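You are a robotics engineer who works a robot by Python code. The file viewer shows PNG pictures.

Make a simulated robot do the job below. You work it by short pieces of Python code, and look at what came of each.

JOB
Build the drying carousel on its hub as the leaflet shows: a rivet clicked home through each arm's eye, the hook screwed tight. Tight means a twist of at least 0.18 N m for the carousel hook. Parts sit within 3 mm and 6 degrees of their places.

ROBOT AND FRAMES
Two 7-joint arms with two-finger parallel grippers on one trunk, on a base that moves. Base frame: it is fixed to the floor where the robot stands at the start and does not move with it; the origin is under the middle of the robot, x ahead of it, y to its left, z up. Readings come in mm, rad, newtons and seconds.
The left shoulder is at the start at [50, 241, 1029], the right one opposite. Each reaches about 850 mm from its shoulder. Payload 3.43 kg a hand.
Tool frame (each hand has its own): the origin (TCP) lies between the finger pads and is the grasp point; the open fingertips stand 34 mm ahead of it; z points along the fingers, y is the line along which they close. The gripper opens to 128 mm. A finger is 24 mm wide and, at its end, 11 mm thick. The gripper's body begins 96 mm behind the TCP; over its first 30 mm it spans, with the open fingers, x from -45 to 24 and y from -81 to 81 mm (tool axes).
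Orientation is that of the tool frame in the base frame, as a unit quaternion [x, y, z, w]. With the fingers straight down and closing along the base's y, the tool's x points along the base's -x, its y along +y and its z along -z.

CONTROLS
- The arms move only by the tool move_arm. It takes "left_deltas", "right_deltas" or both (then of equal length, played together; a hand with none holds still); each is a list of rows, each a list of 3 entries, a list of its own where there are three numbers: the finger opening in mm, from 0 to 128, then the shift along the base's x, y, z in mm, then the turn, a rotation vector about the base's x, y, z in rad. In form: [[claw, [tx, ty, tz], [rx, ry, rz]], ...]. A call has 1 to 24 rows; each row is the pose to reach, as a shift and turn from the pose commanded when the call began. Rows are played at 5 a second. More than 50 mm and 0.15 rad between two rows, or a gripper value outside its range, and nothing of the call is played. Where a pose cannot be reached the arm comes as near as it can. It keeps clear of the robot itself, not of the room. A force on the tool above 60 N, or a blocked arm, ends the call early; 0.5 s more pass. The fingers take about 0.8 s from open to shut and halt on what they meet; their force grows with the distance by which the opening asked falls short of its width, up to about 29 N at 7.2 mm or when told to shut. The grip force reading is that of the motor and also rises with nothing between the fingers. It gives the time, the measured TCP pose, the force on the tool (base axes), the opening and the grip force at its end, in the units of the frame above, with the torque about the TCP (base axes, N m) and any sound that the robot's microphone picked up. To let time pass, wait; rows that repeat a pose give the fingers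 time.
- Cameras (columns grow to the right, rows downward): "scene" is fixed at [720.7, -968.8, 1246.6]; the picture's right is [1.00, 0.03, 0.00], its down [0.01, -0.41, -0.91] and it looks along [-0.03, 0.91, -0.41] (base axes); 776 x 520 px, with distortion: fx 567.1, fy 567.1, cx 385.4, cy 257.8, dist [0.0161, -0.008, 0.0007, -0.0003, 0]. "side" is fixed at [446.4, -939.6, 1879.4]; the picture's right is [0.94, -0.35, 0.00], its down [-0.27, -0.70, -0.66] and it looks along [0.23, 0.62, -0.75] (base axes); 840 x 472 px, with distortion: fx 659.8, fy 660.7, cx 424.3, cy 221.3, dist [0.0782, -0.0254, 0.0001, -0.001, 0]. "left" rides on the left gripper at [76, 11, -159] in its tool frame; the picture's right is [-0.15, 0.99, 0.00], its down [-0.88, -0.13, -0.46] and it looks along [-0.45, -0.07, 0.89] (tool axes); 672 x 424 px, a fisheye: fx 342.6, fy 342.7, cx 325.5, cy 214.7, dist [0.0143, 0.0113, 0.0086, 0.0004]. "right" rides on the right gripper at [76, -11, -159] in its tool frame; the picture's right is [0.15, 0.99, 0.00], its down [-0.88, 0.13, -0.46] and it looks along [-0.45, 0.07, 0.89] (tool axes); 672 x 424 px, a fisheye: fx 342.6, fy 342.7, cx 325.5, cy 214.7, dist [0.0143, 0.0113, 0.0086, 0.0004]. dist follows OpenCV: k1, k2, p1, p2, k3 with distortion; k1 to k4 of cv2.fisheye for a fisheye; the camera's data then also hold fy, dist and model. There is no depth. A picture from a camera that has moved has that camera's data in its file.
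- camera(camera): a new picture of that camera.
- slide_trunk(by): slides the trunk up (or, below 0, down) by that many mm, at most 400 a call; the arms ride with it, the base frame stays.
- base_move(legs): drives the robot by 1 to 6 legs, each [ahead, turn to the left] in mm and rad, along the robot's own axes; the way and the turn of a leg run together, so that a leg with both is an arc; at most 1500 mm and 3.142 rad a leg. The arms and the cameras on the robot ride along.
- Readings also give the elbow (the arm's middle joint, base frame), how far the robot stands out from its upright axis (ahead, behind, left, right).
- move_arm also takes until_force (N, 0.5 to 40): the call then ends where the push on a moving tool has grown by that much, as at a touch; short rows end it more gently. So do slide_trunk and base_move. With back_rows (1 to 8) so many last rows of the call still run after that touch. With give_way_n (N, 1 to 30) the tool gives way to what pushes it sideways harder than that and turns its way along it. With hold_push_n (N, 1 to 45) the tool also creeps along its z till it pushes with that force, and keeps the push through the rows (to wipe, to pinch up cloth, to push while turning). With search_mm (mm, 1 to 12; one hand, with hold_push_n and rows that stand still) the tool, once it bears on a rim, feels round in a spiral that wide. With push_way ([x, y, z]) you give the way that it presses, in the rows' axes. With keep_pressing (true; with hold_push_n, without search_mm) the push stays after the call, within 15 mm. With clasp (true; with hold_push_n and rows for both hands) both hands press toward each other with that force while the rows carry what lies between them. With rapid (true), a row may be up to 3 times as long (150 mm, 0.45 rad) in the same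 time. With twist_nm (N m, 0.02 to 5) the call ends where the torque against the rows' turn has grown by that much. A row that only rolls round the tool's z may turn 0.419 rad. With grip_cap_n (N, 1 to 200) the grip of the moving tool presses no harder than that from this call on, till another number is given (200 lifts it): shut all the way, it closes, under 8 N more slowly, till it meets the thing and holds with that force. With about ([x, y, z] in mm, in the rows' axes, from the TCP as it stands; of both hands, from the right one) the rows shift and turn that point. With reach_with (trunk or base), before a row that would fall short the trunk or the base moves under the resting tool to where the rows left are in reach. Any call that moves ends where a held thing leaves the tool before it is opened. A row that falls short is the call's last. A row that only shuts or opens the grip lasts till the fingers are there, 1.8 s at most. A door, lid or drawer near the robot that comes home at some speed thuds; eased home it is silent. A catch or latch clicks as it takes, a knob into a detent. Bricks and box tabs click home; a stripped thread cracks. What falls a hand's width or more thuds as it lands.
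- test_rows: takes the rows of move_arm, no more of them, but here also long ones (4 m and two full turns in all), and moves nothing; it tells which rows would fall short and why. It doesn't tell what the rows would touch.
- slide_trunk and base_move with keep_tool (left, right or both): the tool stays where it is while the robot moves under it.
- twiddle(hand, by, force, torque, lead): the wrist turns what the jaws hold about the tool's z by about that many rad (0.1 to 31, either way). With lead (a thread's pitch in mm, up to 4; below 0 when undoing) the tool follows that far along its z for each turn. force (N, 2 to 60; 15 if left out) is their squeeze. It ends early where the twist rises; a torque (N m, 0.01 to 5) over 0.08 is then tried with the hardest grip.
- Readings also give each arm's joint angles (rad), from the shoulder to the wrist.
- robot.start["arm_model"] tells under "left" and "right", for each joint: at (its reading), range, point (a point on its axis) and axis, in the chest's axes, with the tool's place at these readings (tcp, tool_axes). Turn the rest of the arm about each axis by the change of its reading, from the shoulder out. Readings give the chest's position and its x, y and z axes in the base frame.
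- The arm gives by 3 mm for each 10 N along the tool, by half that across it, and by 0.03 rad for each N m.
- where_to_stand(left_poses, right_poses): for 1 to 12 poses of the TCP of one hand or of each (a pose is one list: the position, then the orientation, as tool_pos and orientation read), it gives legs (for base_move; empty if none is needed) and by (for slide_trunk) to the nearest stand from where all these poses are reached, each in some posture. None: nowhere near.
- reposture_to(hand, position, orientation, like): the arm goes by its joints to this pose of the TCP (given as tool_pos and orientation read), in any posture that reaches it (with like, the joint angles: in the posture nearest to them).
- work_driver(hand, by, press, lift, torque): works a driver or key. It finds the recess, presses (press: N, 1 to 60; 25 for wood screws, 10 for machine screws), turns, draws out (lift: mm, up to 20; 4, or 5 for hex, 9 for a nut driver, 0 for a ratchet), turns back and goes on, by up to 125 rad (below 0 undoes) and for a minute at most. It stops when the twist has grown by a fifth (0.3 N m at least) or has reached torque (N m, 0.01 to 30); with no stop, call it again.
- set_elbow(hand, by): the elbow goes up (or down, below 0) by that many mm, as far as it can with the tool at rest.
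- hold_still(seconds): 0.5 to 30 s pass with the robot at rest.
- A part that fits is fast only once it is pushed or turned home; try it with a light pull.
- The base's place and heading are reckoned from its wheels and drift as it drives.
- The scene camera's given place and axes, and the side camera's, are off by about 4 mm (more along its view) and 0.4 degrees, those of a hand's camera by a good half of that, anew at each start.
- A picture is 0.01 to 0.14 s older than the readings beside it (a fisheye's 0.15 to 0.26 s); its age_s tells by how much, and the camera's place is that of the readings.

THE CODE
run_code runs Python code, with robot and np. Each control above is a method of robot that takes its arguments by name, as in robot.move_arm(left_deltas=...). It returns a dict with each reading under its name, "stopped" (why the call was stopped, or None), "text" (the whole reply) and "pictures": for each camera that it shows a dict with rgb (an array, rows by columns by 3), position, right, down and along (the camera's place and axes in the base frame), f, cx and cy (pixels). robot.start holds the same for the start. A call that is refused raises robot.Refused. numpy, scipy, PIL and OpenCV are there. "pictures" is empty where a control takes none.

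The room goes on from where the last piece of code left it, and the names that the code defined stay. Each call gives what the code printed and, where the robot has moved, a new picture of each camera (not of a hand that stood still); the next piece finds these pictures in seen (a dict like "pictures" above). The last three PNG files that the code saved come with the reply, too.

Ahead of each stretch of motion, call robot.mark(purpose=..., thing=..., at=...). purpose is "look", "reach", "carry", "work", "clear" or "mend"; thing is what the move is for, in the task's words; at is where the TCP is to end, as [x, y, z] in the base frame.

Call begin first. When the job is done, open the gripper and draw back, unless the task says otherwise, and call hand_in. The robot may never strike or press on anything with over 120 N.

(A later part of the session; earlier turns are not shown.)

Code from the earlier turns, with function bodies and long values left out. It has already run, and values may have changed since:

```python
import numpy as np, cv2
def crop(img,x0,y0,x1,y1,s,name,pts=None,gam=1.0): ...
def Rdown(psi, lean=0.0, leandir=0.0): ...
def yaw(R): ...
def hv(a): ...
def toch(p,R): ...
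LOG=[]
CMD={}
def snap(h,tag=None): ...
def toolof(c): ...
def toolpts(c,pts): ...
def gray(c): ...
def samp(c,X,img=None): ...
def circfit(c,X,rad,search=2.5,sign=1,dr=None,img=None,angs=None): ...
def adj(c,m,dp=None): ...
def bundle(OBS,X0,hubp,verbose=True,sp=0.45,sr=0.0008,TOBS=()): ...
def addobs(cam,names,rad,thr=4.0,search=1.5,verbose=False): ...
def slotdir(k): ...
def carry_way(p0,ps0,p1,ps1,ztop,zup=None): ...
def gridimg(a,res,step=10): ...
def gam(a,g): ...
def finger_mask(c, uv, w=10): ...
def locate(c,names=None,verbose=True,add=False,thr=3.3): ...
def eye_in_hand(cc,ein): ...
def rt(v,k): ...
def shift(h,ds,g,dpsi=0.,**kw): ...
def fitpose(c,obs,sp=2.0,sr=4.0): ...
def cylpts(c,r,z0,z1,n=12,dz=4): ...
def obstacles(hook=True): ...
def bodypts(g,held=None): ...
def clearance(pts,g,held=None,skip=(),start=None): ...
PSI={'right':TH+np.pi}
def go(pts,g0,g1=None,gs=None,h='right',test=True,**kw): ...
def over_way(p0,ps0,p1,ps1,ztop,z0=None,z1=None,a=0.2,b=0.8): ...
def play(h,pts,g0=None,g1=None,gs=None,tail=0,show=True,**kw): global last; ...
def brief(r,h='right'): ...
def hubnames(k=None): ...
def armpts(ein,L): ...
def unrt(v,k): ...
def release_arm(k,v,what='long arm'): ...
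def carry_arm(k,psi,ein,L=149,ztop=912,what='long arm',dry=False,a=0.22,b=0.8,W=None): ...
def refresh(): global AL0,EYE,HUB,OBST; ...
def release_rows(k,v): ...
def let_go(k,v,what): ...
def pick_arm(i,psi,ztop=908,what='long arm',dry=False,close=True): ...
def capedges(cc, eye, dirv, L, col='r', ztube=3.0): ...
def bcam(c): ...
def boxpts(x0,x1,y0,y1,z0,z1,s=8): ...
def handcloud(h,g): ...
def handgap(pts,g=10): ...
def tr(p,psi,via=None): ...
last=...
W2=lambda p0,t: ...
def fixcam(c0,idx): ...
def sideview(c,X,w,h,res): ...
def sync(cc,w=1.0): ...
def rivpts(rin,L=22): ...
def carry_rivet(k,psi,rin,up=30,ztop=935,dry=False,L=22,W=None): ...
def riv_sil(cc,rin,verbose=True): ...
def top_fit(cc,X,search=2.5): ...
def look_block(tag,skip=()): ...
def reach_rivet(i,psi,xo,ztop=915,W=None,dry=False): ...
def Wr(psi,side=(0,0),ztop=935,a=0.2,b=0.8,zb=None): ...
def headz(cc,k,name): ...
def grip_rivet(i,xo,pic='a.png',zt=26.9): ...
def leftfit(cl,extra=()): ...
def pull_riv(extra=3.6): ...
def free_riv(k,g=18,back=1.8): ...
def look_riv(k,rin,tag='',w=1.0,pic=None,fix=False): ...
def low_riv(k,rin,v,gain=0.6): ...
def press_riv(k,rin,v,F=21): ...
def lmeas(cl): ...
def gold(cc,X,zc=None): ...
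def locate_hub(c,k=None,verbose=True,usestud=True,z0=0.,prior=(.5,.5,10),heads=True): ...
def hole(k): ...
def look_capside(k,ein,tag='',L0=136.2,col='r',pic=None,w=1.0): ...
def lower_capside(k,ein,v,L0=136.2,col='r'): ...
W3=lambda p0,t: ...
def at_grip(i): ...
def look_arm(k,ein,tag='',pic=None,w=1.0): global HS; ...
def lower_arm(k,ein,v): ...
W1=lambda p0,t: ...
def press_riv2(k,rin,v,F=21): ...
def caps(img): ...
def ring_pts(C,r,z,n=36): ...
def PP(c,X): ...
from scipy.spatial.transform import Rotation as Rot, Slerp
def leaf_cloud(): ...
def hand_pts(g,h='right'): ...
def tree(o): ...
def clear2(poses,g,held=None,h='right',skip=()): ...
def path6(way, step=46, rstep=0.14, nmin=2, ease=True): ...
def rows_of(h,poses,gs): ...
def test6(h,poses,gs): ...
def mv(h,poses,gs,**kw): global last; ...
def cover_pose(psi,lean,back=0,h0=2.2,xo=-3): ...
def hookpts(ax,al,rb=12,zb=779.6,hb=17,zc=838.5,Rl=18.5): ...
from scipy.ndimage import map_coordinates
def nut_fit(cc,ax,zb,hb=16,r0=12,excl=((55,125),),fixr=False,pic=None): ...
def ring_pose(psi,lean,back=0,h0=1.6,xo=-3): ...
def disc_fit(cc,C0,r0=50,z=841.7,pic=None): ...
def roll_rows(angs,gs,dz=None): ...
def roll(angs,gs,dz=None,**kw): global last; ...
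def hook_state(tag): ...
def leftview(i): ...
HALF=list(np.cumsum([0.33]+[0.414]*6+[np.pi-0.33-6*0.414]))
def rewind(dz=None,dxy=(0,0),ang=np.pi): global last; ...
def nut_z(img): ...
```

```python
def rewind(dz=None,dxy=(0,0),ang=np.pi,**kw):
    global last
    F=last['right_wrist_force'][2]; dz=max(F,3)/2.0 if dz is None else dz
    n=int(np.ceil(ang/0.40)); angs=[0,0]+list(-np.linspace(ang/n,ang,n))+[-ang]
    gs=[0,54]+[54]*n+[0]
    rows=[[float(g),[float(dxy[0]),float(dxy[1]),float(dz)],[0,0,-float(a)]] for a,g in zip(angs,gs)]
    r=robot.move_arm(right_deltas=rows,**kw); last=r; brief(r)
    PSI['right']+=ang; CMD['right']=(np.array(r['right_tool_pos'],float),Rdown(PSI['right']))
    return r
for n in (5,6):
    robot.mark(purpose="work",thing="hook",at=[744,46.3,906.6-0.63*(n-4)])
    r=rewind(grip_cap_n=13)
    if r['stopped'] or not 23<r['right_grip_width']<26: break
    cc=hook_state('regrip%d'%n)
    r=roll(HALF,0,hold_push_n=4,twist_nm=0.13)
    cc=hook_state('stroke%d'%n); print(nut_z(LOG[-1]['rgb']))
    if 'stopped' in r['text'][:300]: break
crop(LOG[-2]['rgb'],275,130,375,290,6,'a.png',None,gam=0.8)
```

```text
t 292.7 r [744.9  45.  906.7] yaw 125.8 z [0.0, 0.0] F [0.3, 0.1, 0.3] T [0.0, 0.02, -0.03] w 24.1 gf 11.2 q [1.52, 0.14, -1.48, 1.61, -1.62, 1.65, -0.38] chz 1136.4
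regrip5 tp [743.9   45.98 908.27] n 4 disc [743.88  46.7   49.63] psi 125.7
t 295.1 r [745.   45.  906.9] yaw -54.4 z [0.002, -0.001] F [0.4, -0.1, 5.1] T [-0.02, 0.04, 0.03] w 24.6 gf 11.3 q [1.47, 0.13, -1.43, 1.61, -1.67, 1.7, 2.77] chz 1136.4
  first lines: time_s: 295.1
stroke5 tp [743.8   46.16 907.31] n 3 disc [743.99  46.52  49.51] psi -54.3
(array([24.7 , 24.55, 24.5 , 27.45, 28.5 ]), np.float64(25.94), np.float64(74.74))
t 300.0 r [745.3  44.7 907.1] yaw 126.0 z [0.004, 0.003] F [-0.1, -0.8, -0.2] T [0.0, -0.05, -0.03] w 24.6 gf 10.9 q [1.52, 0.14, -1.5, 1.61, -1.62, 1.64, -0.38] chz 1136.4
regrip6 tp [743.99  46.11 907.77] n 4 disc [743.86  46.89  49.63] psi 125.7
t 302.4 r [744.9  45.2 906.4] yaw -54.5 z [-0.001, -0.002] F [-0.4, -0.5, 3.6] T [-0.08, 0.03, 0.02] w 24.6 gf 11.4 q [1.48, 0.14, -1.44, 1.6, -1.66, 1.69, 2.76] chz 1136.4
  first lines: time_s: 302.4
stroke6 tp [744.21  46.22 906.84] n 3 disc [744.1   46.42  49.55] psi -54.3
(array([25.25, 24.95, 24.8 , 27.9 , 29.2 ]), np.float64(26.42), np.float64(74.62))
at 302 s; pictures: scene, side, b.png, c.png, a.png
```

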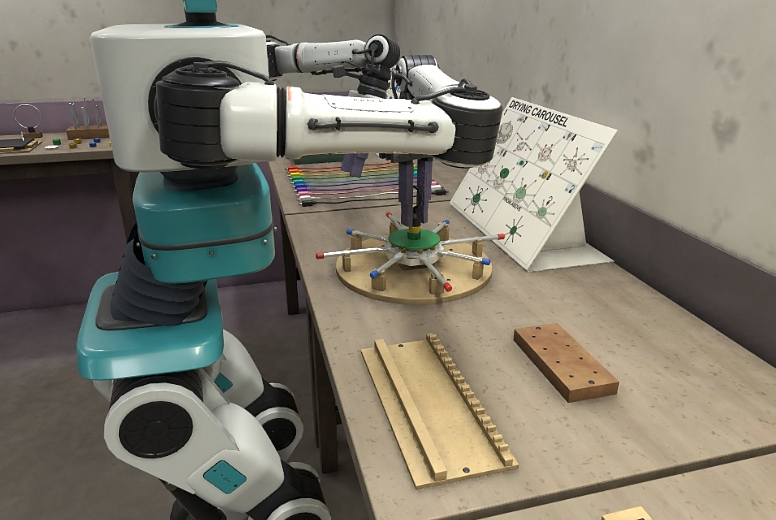

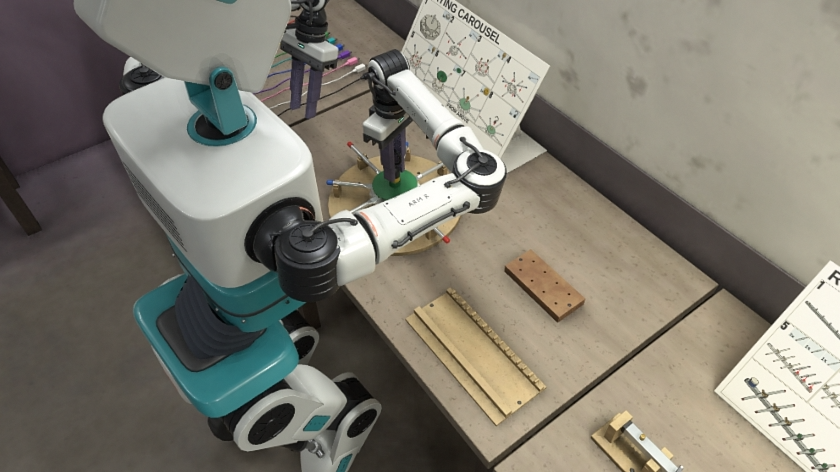

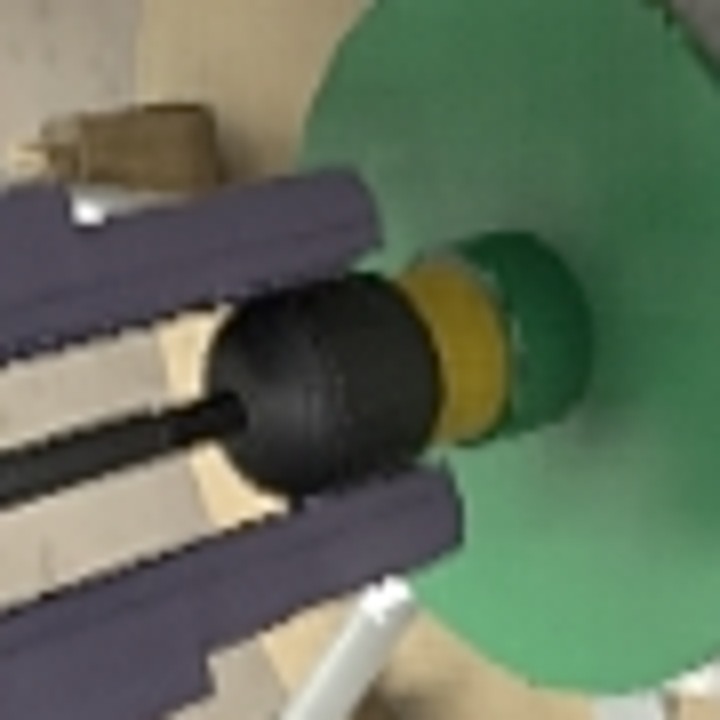

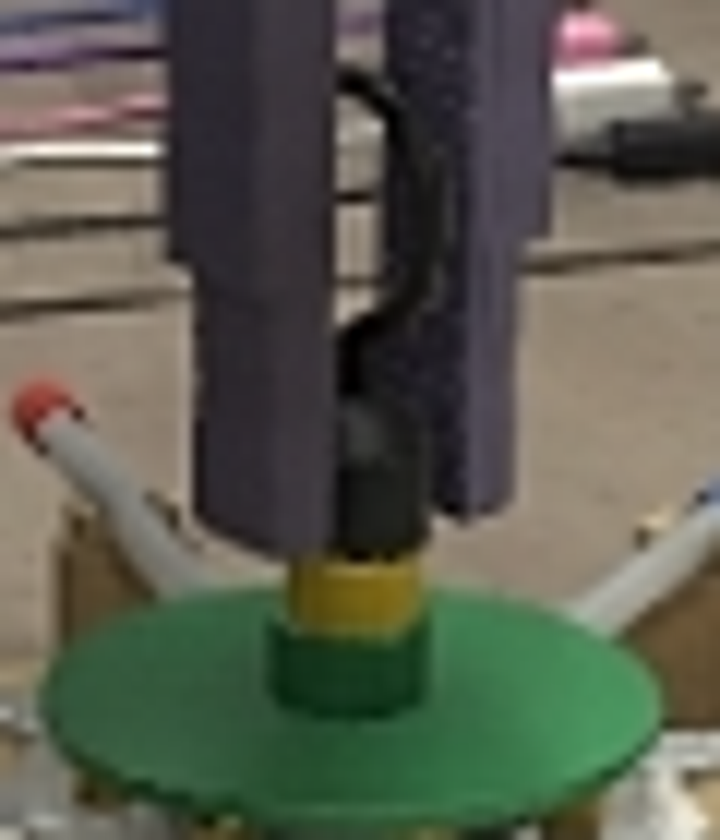

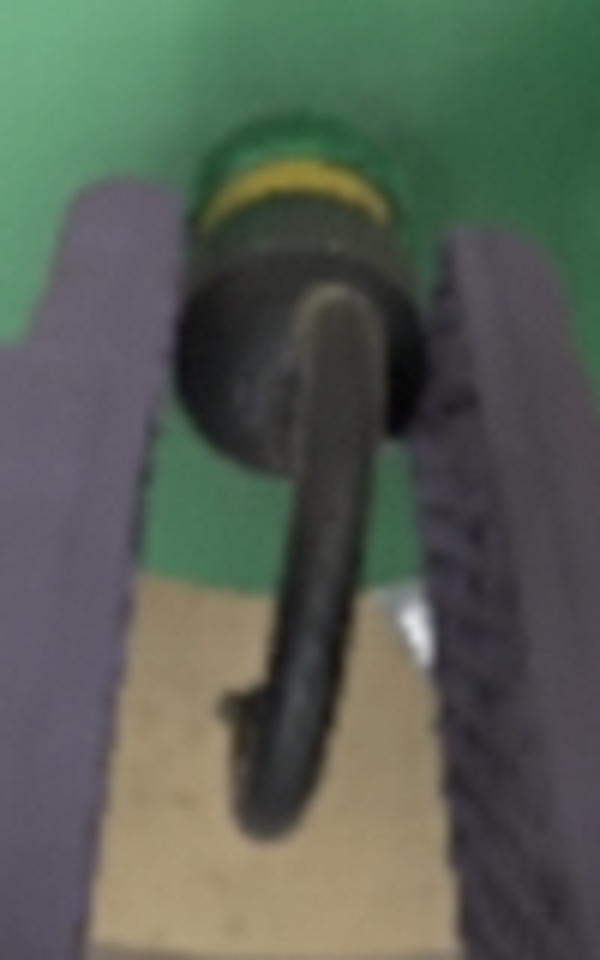

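```python
SLOW=list(np.linspace(np.pi/11,np.pi,11))
for n in (7,8):
    robot.mark(purpose="work",thing="hook",at=[744,46.3,906.3-0.63*(n-6)])
    r=rewind(dz=max(last['right_wrist_force'][2],3)/3.0)
    if r['stopped'] or not 23<r['right_grip_width']<26: break
    cc=hook_state('regrip%d'%n)
    r=roll(SLOW,0,hold_push_n=4,twist_nm=0.12)
    cc=hook_state('stroke%d'%n); print(nut_z(LOG[-1]['rgb']))
    if 'stopped' in r['text'][:300] or r['right_torque'][2]>0.12: print(r['text'][:400]); break
crop(LOG[-2]['rgb'],275,130,375,290,6,'a.png',None,gam=0.8)
```

```text
t 307.7 r [744.9  45.9 906.2] yaw 126.0 z [0.003, 0.001] F [0.1, -0.1, 0.4] T [-0.02, -0.05, 0.01] w 24.6 gf 10.9 q [1.53, 0.14, -1.5, 1.61, -1.61, 1.63, -0.38] chz 1136.4
regrip7 tp [743.7   46.87 906.5 ] n 3 disc [743.97  46.96  49.6 ] psi 125.7
t 310.4 r [744.8  46.1 906.1] yaw -54.4 z [-0.002, -0.004] F [0.3, -1.0, 4.7] T [-0.07, 0.01, 0.01] w 24.6 gf 10.5 q [1.48, 0.14, -1.46, 1.6, -1.65, 1.68, 2.76] chz 1136.4
  first lines: time_s: 310.4
stroke7 tp [744.32  46.24 905.52] n 3 disc [743.99  46.77  49.52] psi -54.3
(array([26.2 , 25.75, 25.65, 28.6 , 29.8 ]), np.float64(27.2), np.float64(74.72))
t 315.4 r [744.3  46.4 905.6] yaw 125.9 z [-0.0, -0.004] F [0.5, 0.2, 0.0] T [-0.01, 0.02, 0.03] w 24.6 gf 11.5 q [1.53, 0.14, -1.51, 1.6, -1.61, 1.63, -0.38] chz 1136.4
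regrip8 tp [743.59  46.62 905.18] n 4 disc [743.84  47.07  49.6 ] psi 125.7
t 316.8 r [744.1  45.1 902.3] yaw 74.5 z [-0.0, -0.003] F [-0.1, 0.1, 0.0] T [0.01, 0.0, -0.07] w 23.9 gf 9.5 q [1.52, 0.14, -1.5, 1.6, -1.61, 1.64, 0.52] chz 1136.3
   >> stopped in row 5 (right hand): the torque grew by the amount asked; the commanded pose is now the measured one
  first lines: time_s: 316.8
stroke8 tp [743.98  46.71 904.43] n 3 disc [743.92  46.75  49.59] psi -54.3
(array([25.15, 24.85, 24.7 , 33.95, 26.7 ]), np.float64(27.07), np.float64(74.02))
at 317 s; pictures: scene, right, side, b.png, c.png, a.png
```

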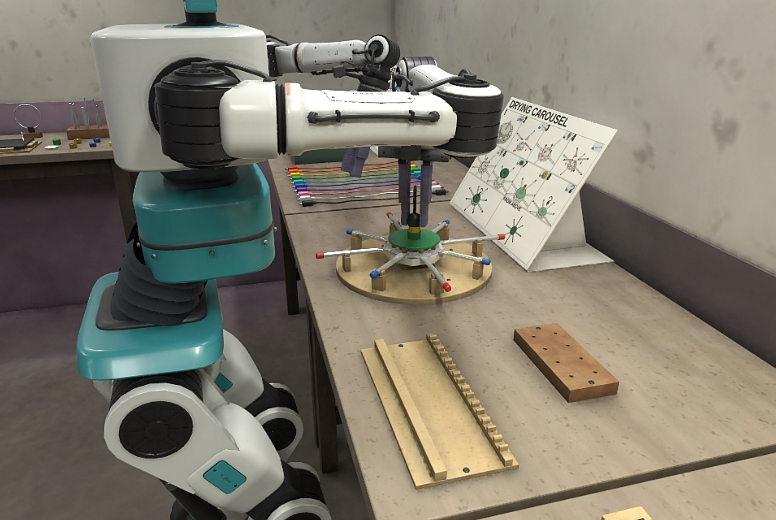

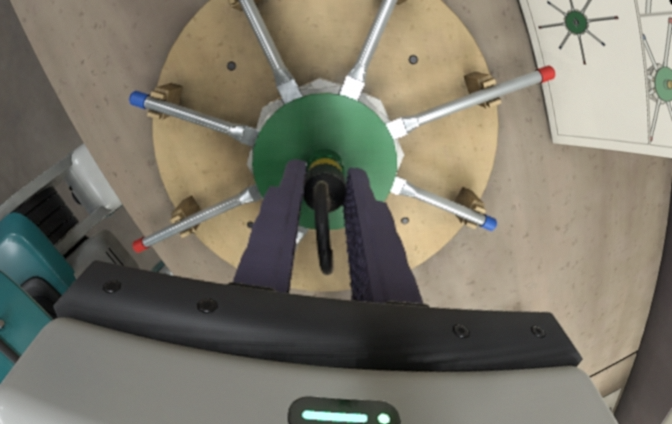

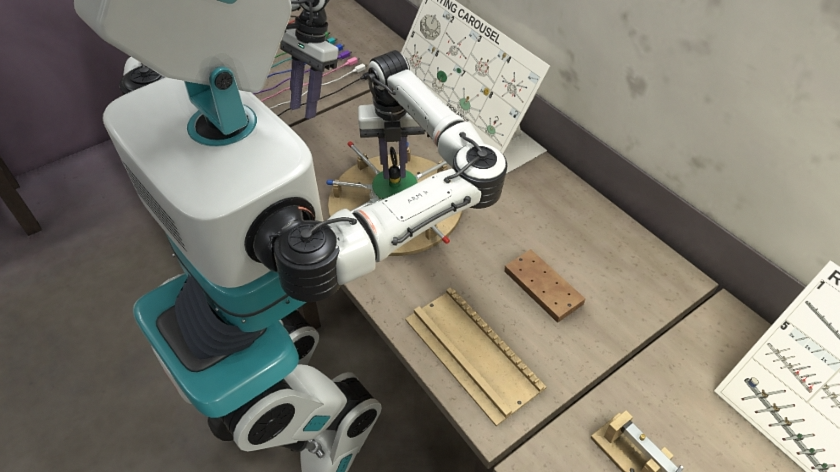

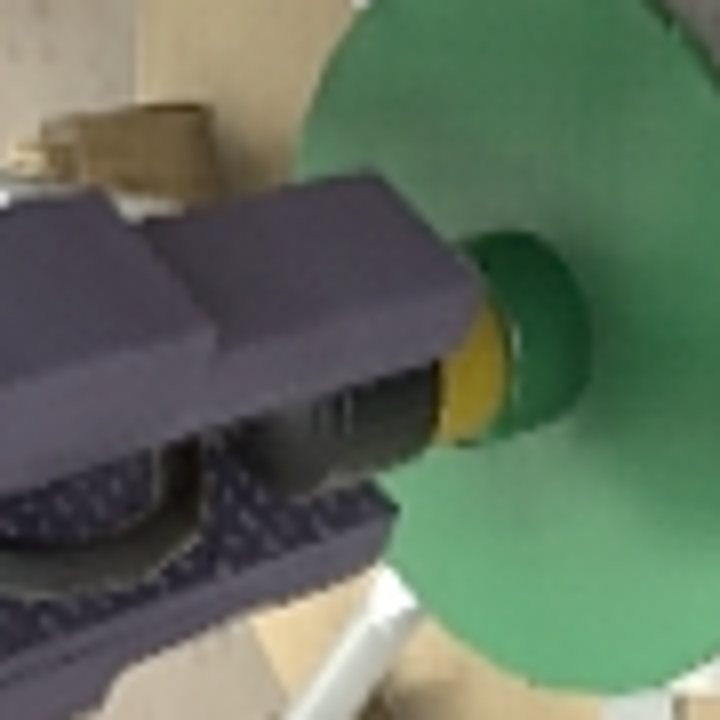

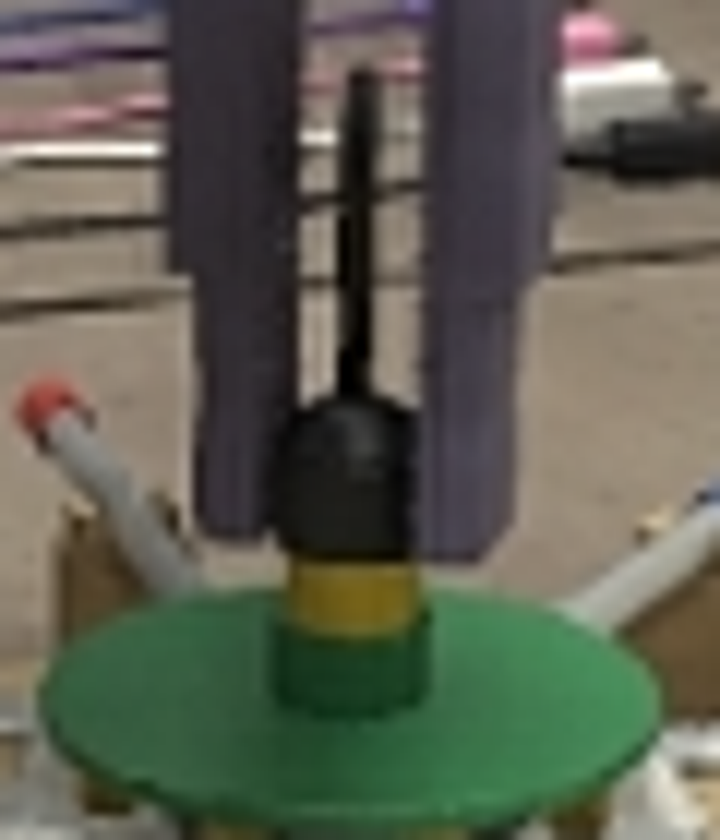

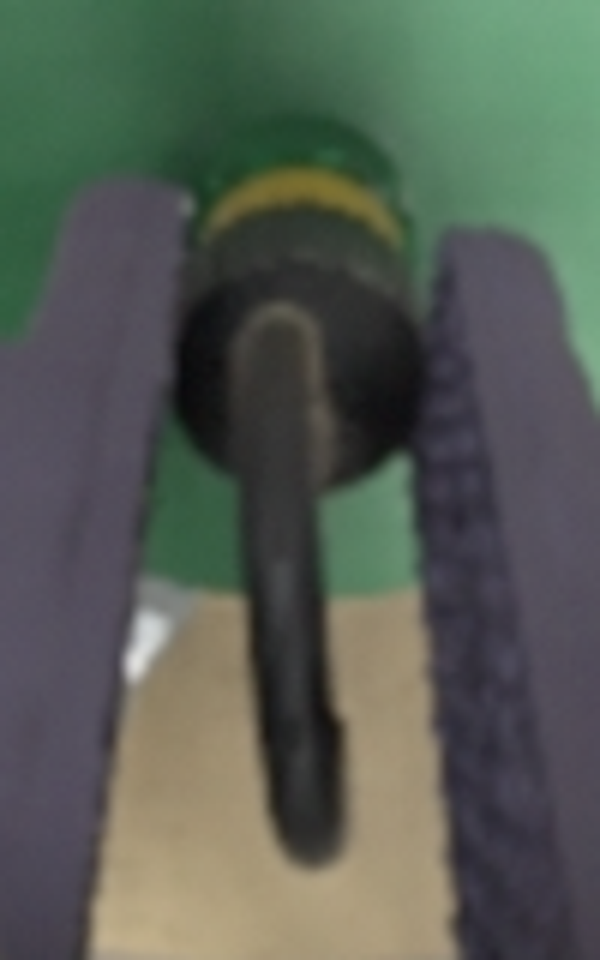

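```python
print(r['stopped']); 
PSI['right']=np.radians(74.5)
def tighten(angs,**kw):
    global last
    r=robot.move_arm(right_deltas=roll_rows(angs,0),**kw); last=r; brief(r)
    PSI['right']=yaw(Rot.from_quat(r['right_orientation']).as_matrix()); CMD['right']=(np.array(r['right_tool_pos'],float),Rdown(PSI['right']))
    print([l for l in r['text'].split('\n') if 'mean' in l or 'heard' in l or 'torque' in l])
    return r
robot.mark(purpose="work",thing="hook",at=[744,46.5,904.3])
r=tighten([0,0,0.02,0.04,0.06,0.08,0.08,0.08],grip_cap_n=200,twist_nm=0.36)
cc=hook_state('tight1')
crop(LOG[-2]['rgb'],275,130,375,290,6,'a.png',None,gam=0.8)
```

```text
stopped in row 5 (right hand): the torque grew by the amount asked; the commanded pose is now the measured one
t 318.6 r [744.3  45.2 902.3] yaw 69.9 z [-0.003, -0.002] F [-0.1, 1.0, -0.1] T [0.04, -0.04, 0.11] w 23.4 gf 27.3 q [1.52, 0.14, -1.5, 1.6, -1.61, 1.64, 0.59] chz 1136.4
['left_mean force: [0.03, -0.17, -0.21]', 'left_torque: [-0.01, 0.04, -0.02]', 'right_mean force: [-0.67, -0.09, -0.4]', 'right_torque: [0.04, -0.04, 0.11]']
tight1 tp [744.06  46.75 904.22] n 3 disc [743.88  46.78  49.58] psi 69.9
at 319 s; pictures: scene, right, side, b.png, c.png, a.png
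```

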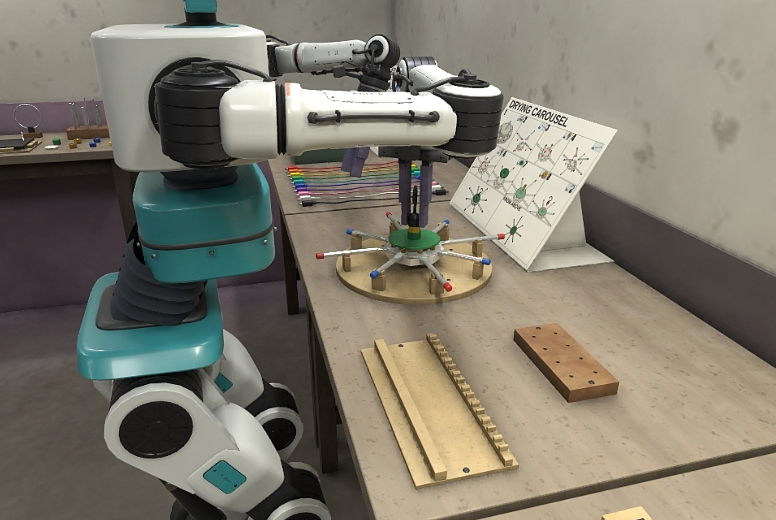

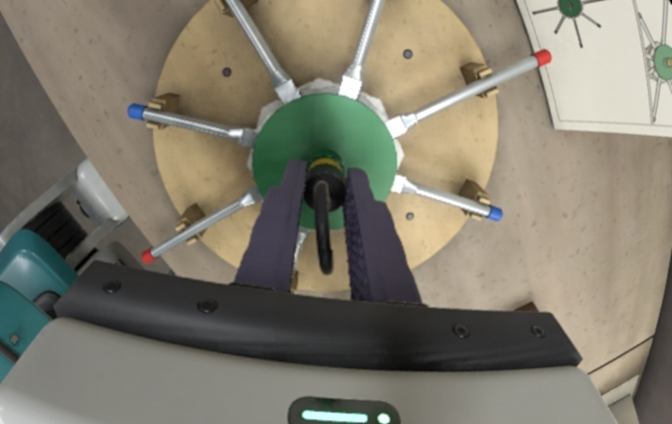

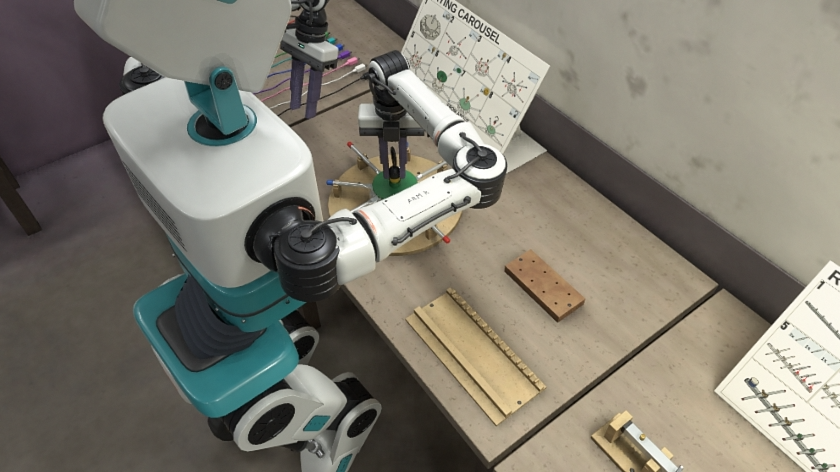

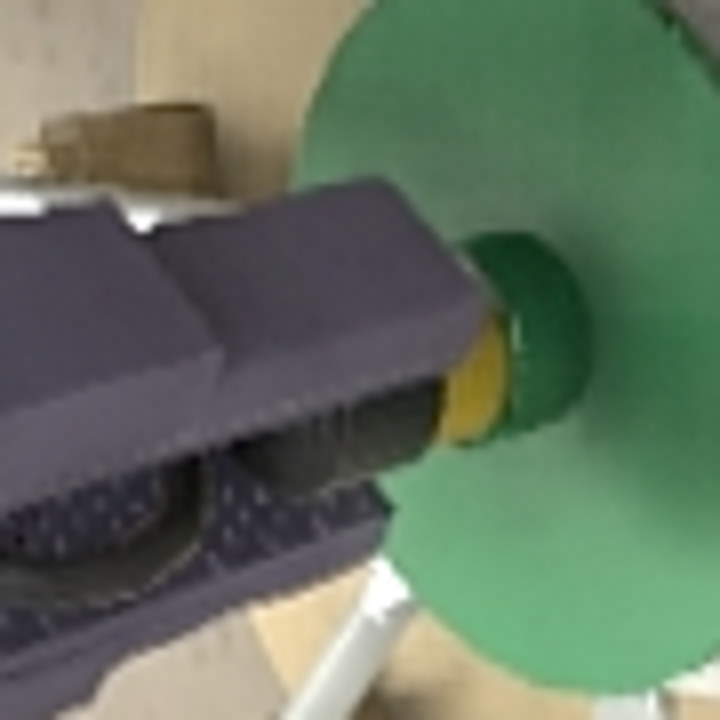

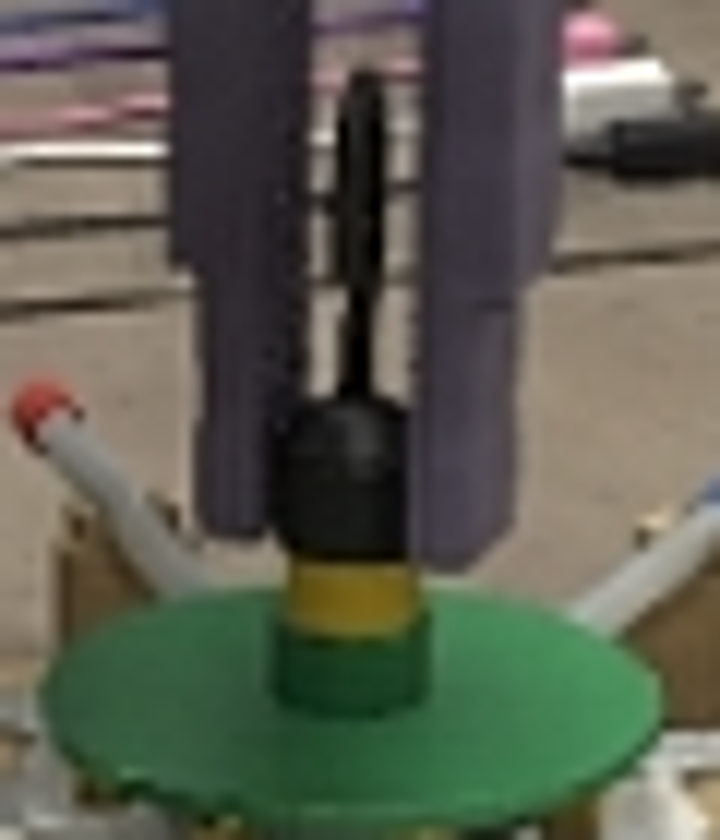

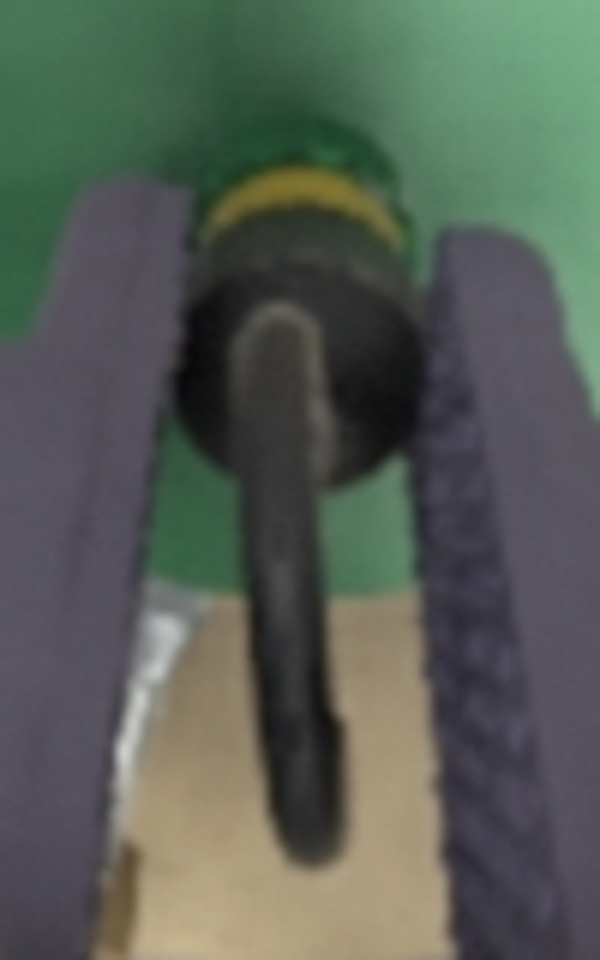

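```python
r=tighten([0.025,0.05,0.075,0.10,0.12,0.12],twist_nm=0.22)
print(r['stopped'])
cc=hook_state('tight2')
crop(LOG[-2]['rgb'],275,130,375,290,6,'a.png',None,gam=0.8)
```

```text
t 319.9 r [744.3  45.2 902.2] yaw 63.1 z [-0.001, -0.006] F [-0.5, -1.4, 0.1] T [-0.03, -0.02, 0.11] w 23.4 gf 27.3 q [1.52, 0.14, -1.5, 1.6, -1.62, 1.64, 0.71] chz 1136.4
['left_torque: [-0.01, -0.01, 0.01]', 'right_torque: [-0.03, -0.02, 0.11]']
None
tight2 tp [743.98  46.7  904.18] n 3 disc [743.81  46.88  49.53] psi 63.1
at 320 s; pictures: scene, right, side, b.png, c.png, a.png
```

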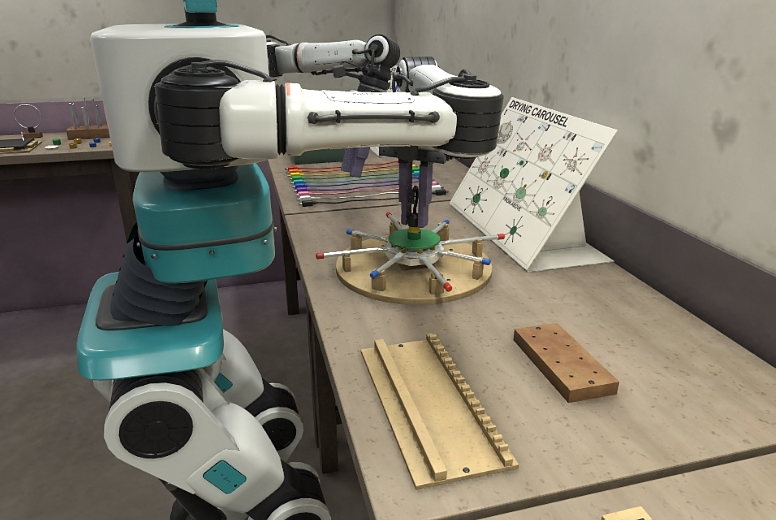

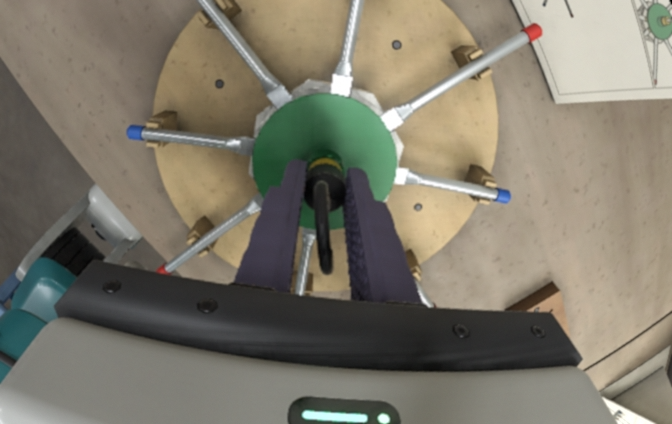

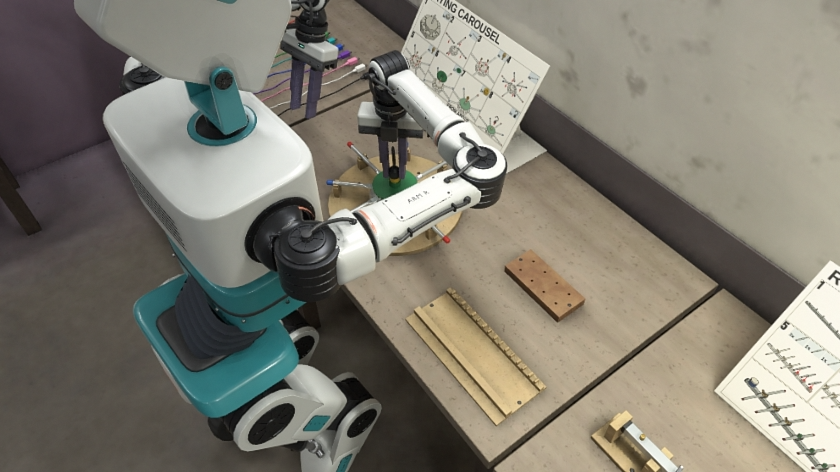

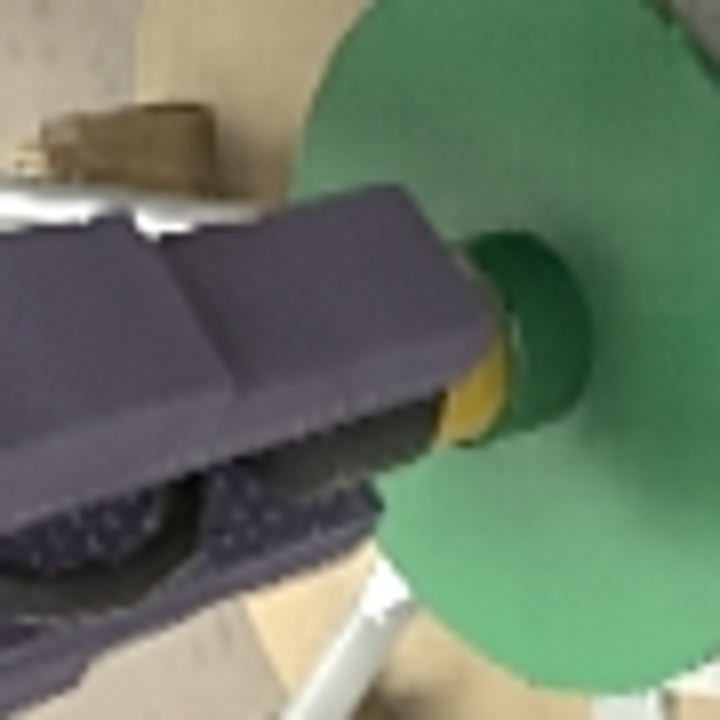

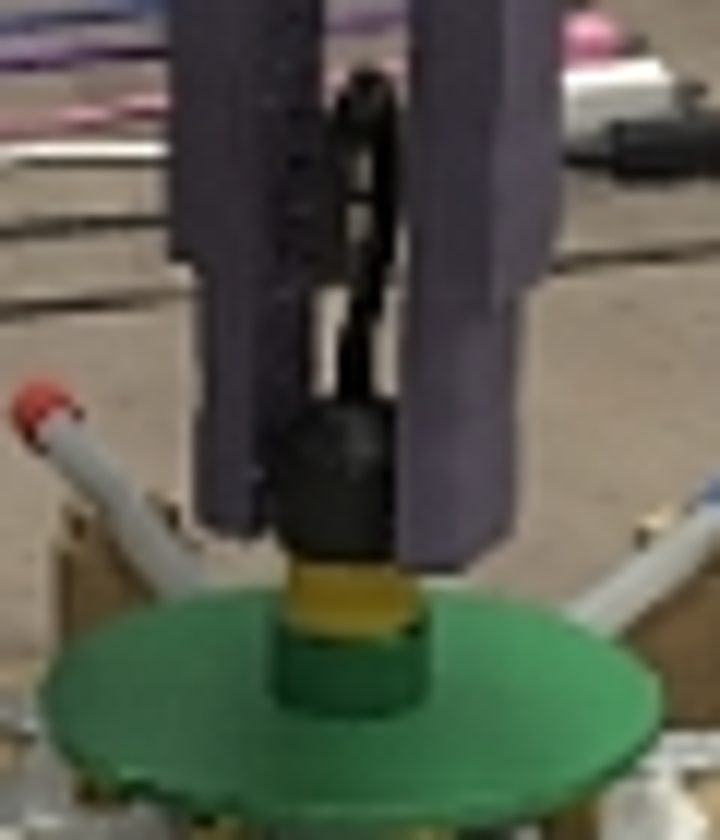

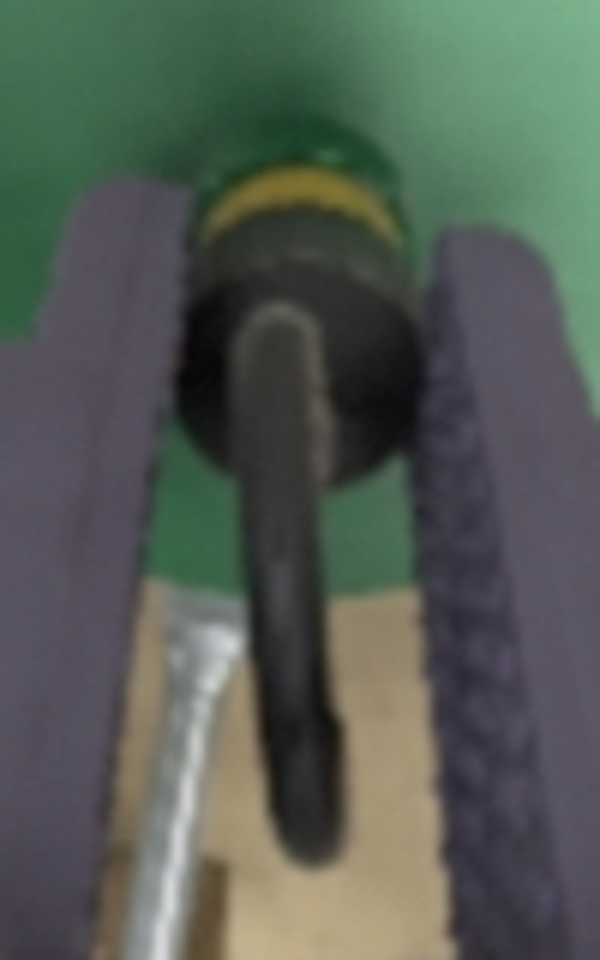

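```python
r=tighten(list(np.arange(1,11)*0.05)+[0.5],twist_nm=0.16)
print(r['stopped'])
cc=hook_state('tight3')
crop(LOG[-2]['rgb'],275,130,375,290,6,'a.png',None,gam=0.8)
```

```text
t 322.2 r [744.5  45.1 902.2] yaw 48.0 z [-0.005, -0.004] F [-0.1, -0.5, -0.2] T [0.02, 0.0, 0.03] w 23.4 gf 27.0 q [1.52, 0.14, -1.5, 1.6, -1.62, 1.64, 0.98] chz 1136.4
   >> stopped in row 6 (right hand): the torque grew by the amount asked; the commanded pose is now the measured one
['left_torque: [0.01, -0.02, -0.03]', 'right_torque: [0.02, 0.0, 0.03]', 'stopped in row 6 (right hand): the torque grew by the amount asked; the commanded pose is now the measured one']
stopped in row 6 (right hand): the torque grew by the amount asked; the commanded pose is now the measured one
tight3 tp [744.52  46.73 904.34] n 3 disc [744.    46.75  49.59] psi 48.0
at 322 s; pictures: scene, right, side, b.png, c.png, a.png
```

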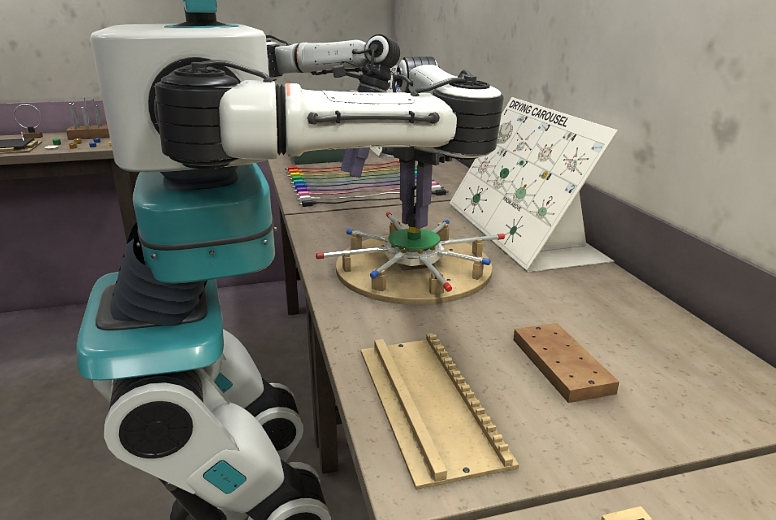

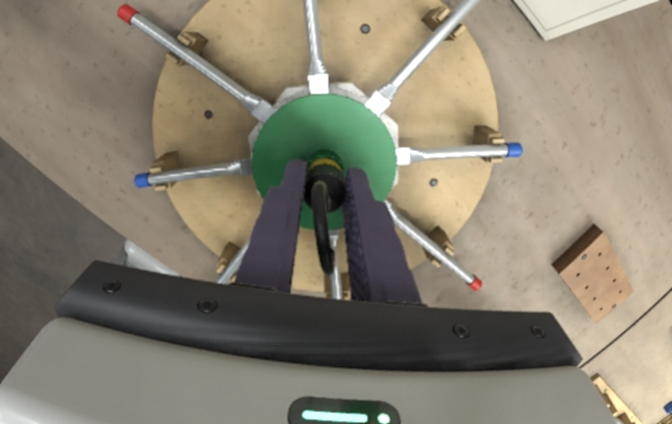

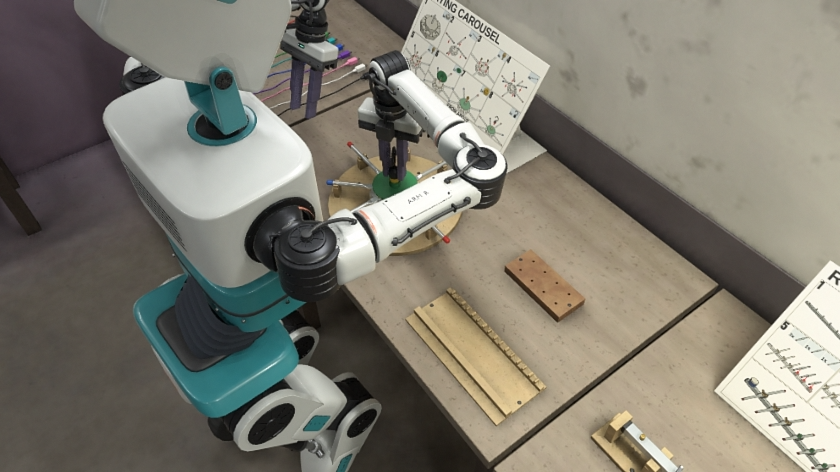

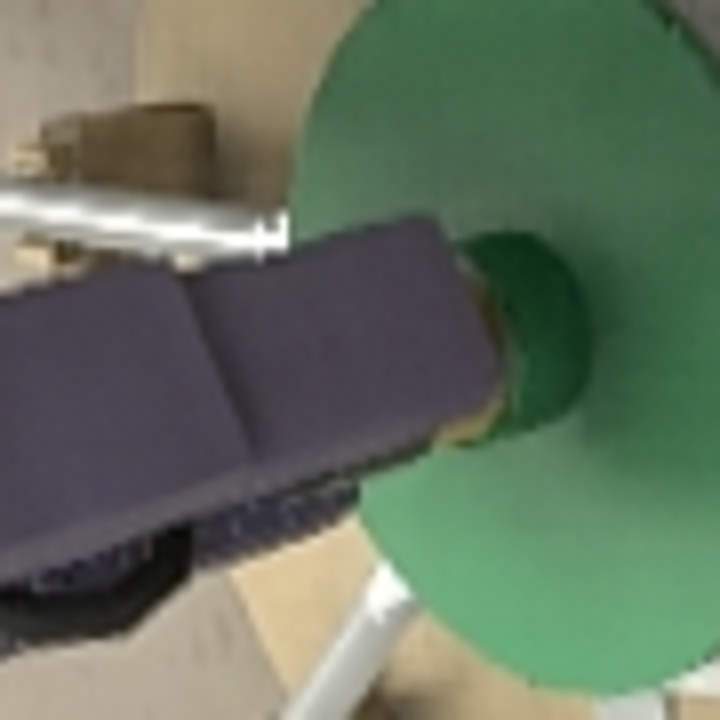

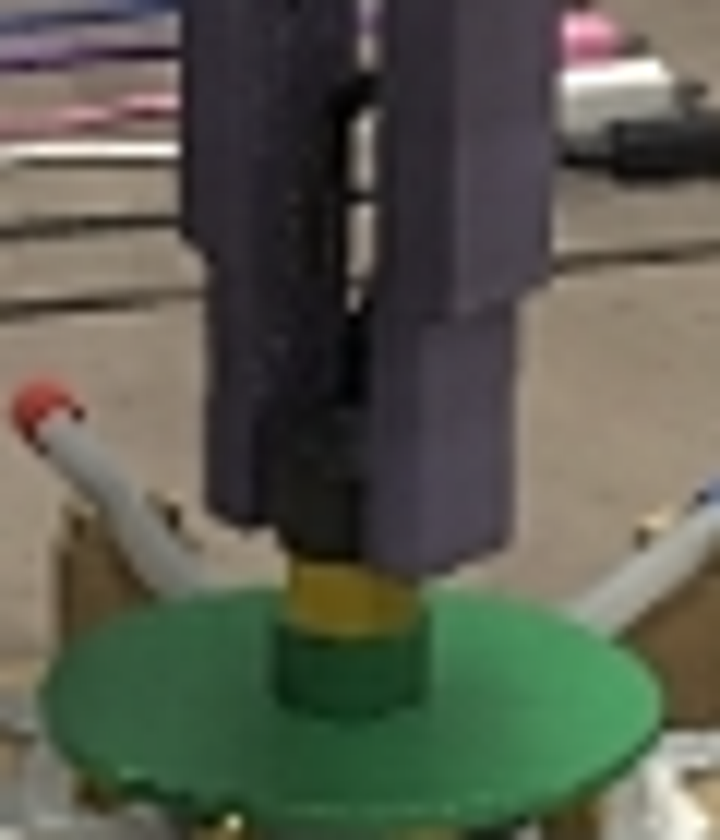

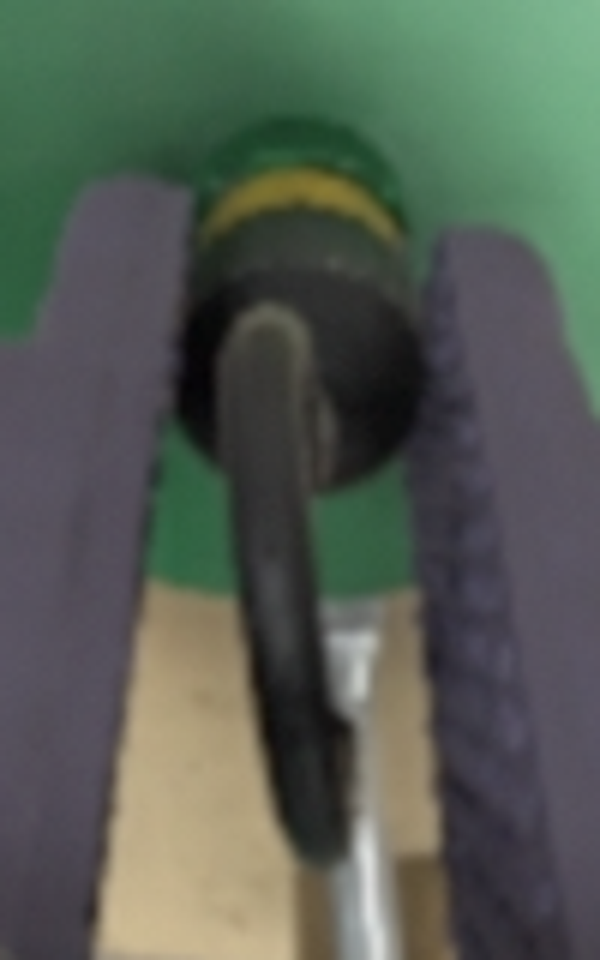

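```python
r=tighten([0.015,0.03,0.045,0.055,0.055],twist_nm=0.45)
print(r['stopped'])
c=snap('right','tight4'); crop(c['rgb'],275,130,375,290,6,'a.png',None,gam=0.8)
```

```text
t 324.1 r [744.5  45.2 902.2] yaw 45.4 z [-0.002, -0.001] F [1.0, -0.1, -0.3] T [-0.01, 0.02, 0.19] w 23.3 gf 27.5 q [1.52, 0.14, -1.5, 1.6, -1.62, 1.64, 1.02] chz 1136.4
['left_torque: [-0.01, 0.0, -0.02]', 'right_torque: [-0.01, 0.02, 0.19]']
None
at 324 s; pictures: scene, side, a.png
```

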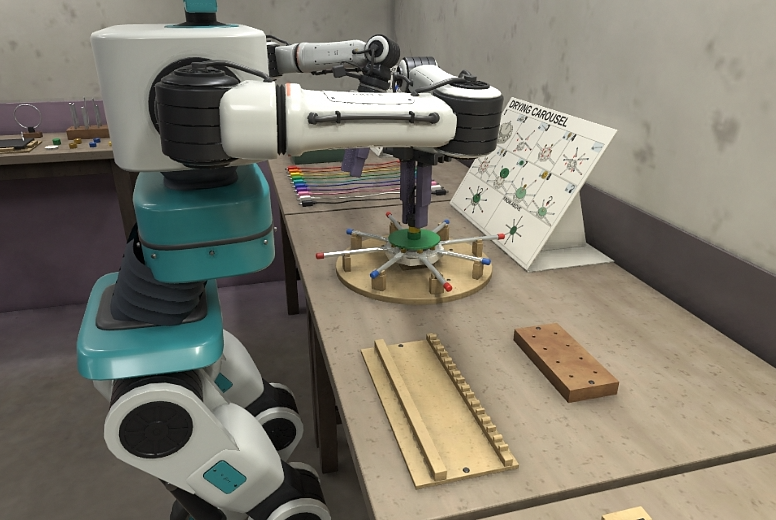

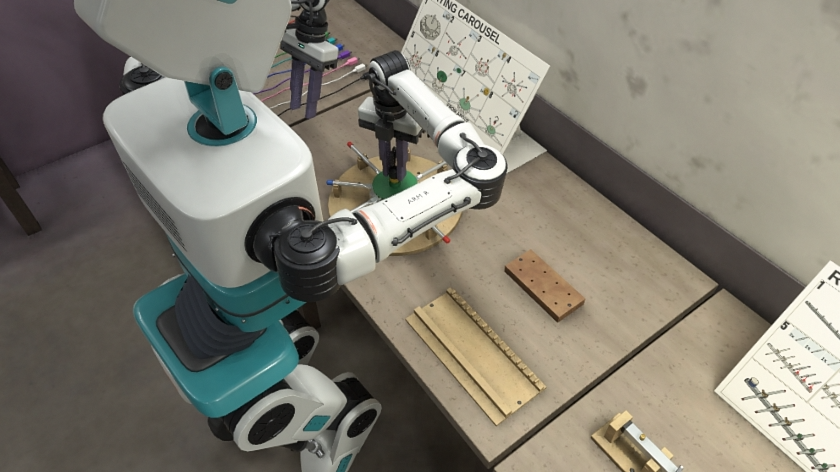

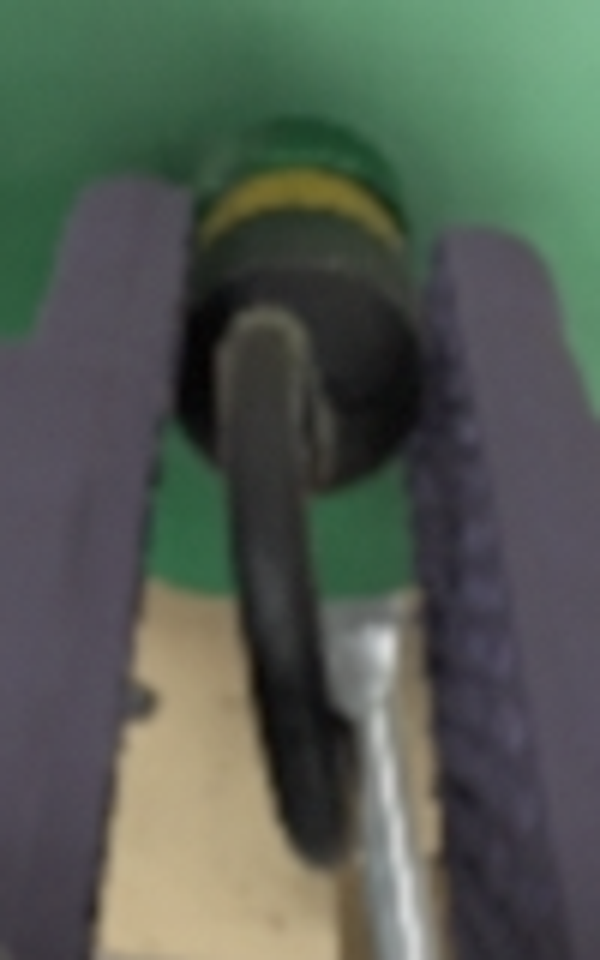

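```python
r=tighten(list(np.arange(1,8)*0.022)+[0.154,0.154],twist_nm=0.25)
print(r['stopped'])
c=snap('right','tight5'); crop(c['rgb'],275,130,375,290,6,'a.png',None,gam=0.8)
rr=robot.camera(camera='scene'); print({k:v for k,v in rr.items() if 'torque' in k})
```

```text
t 327.6 r [744.5  45.  902.2] yaw 36.4 z [-0.003, -0.003] F [-0.5, 0.1, -0.4] T [-0.02, 0.03, 0.3] w 22.9 gf 26.4 q [1.52, 0.14, -1.49, 1.6, -1.62, 1.64, 1.18] chz 1136.4
['left_mean force: [0.08, 0.09, -0.62]', 'left_torque: [-0.01, 0.0, 0.02]', 'right_mean force: [-0.13, -0.11, -0.27]', 'right_torque: [-0.02, 0.03, 0.3]']
None
{}
at 328 s; pictures: scene, right, side, a.png
```

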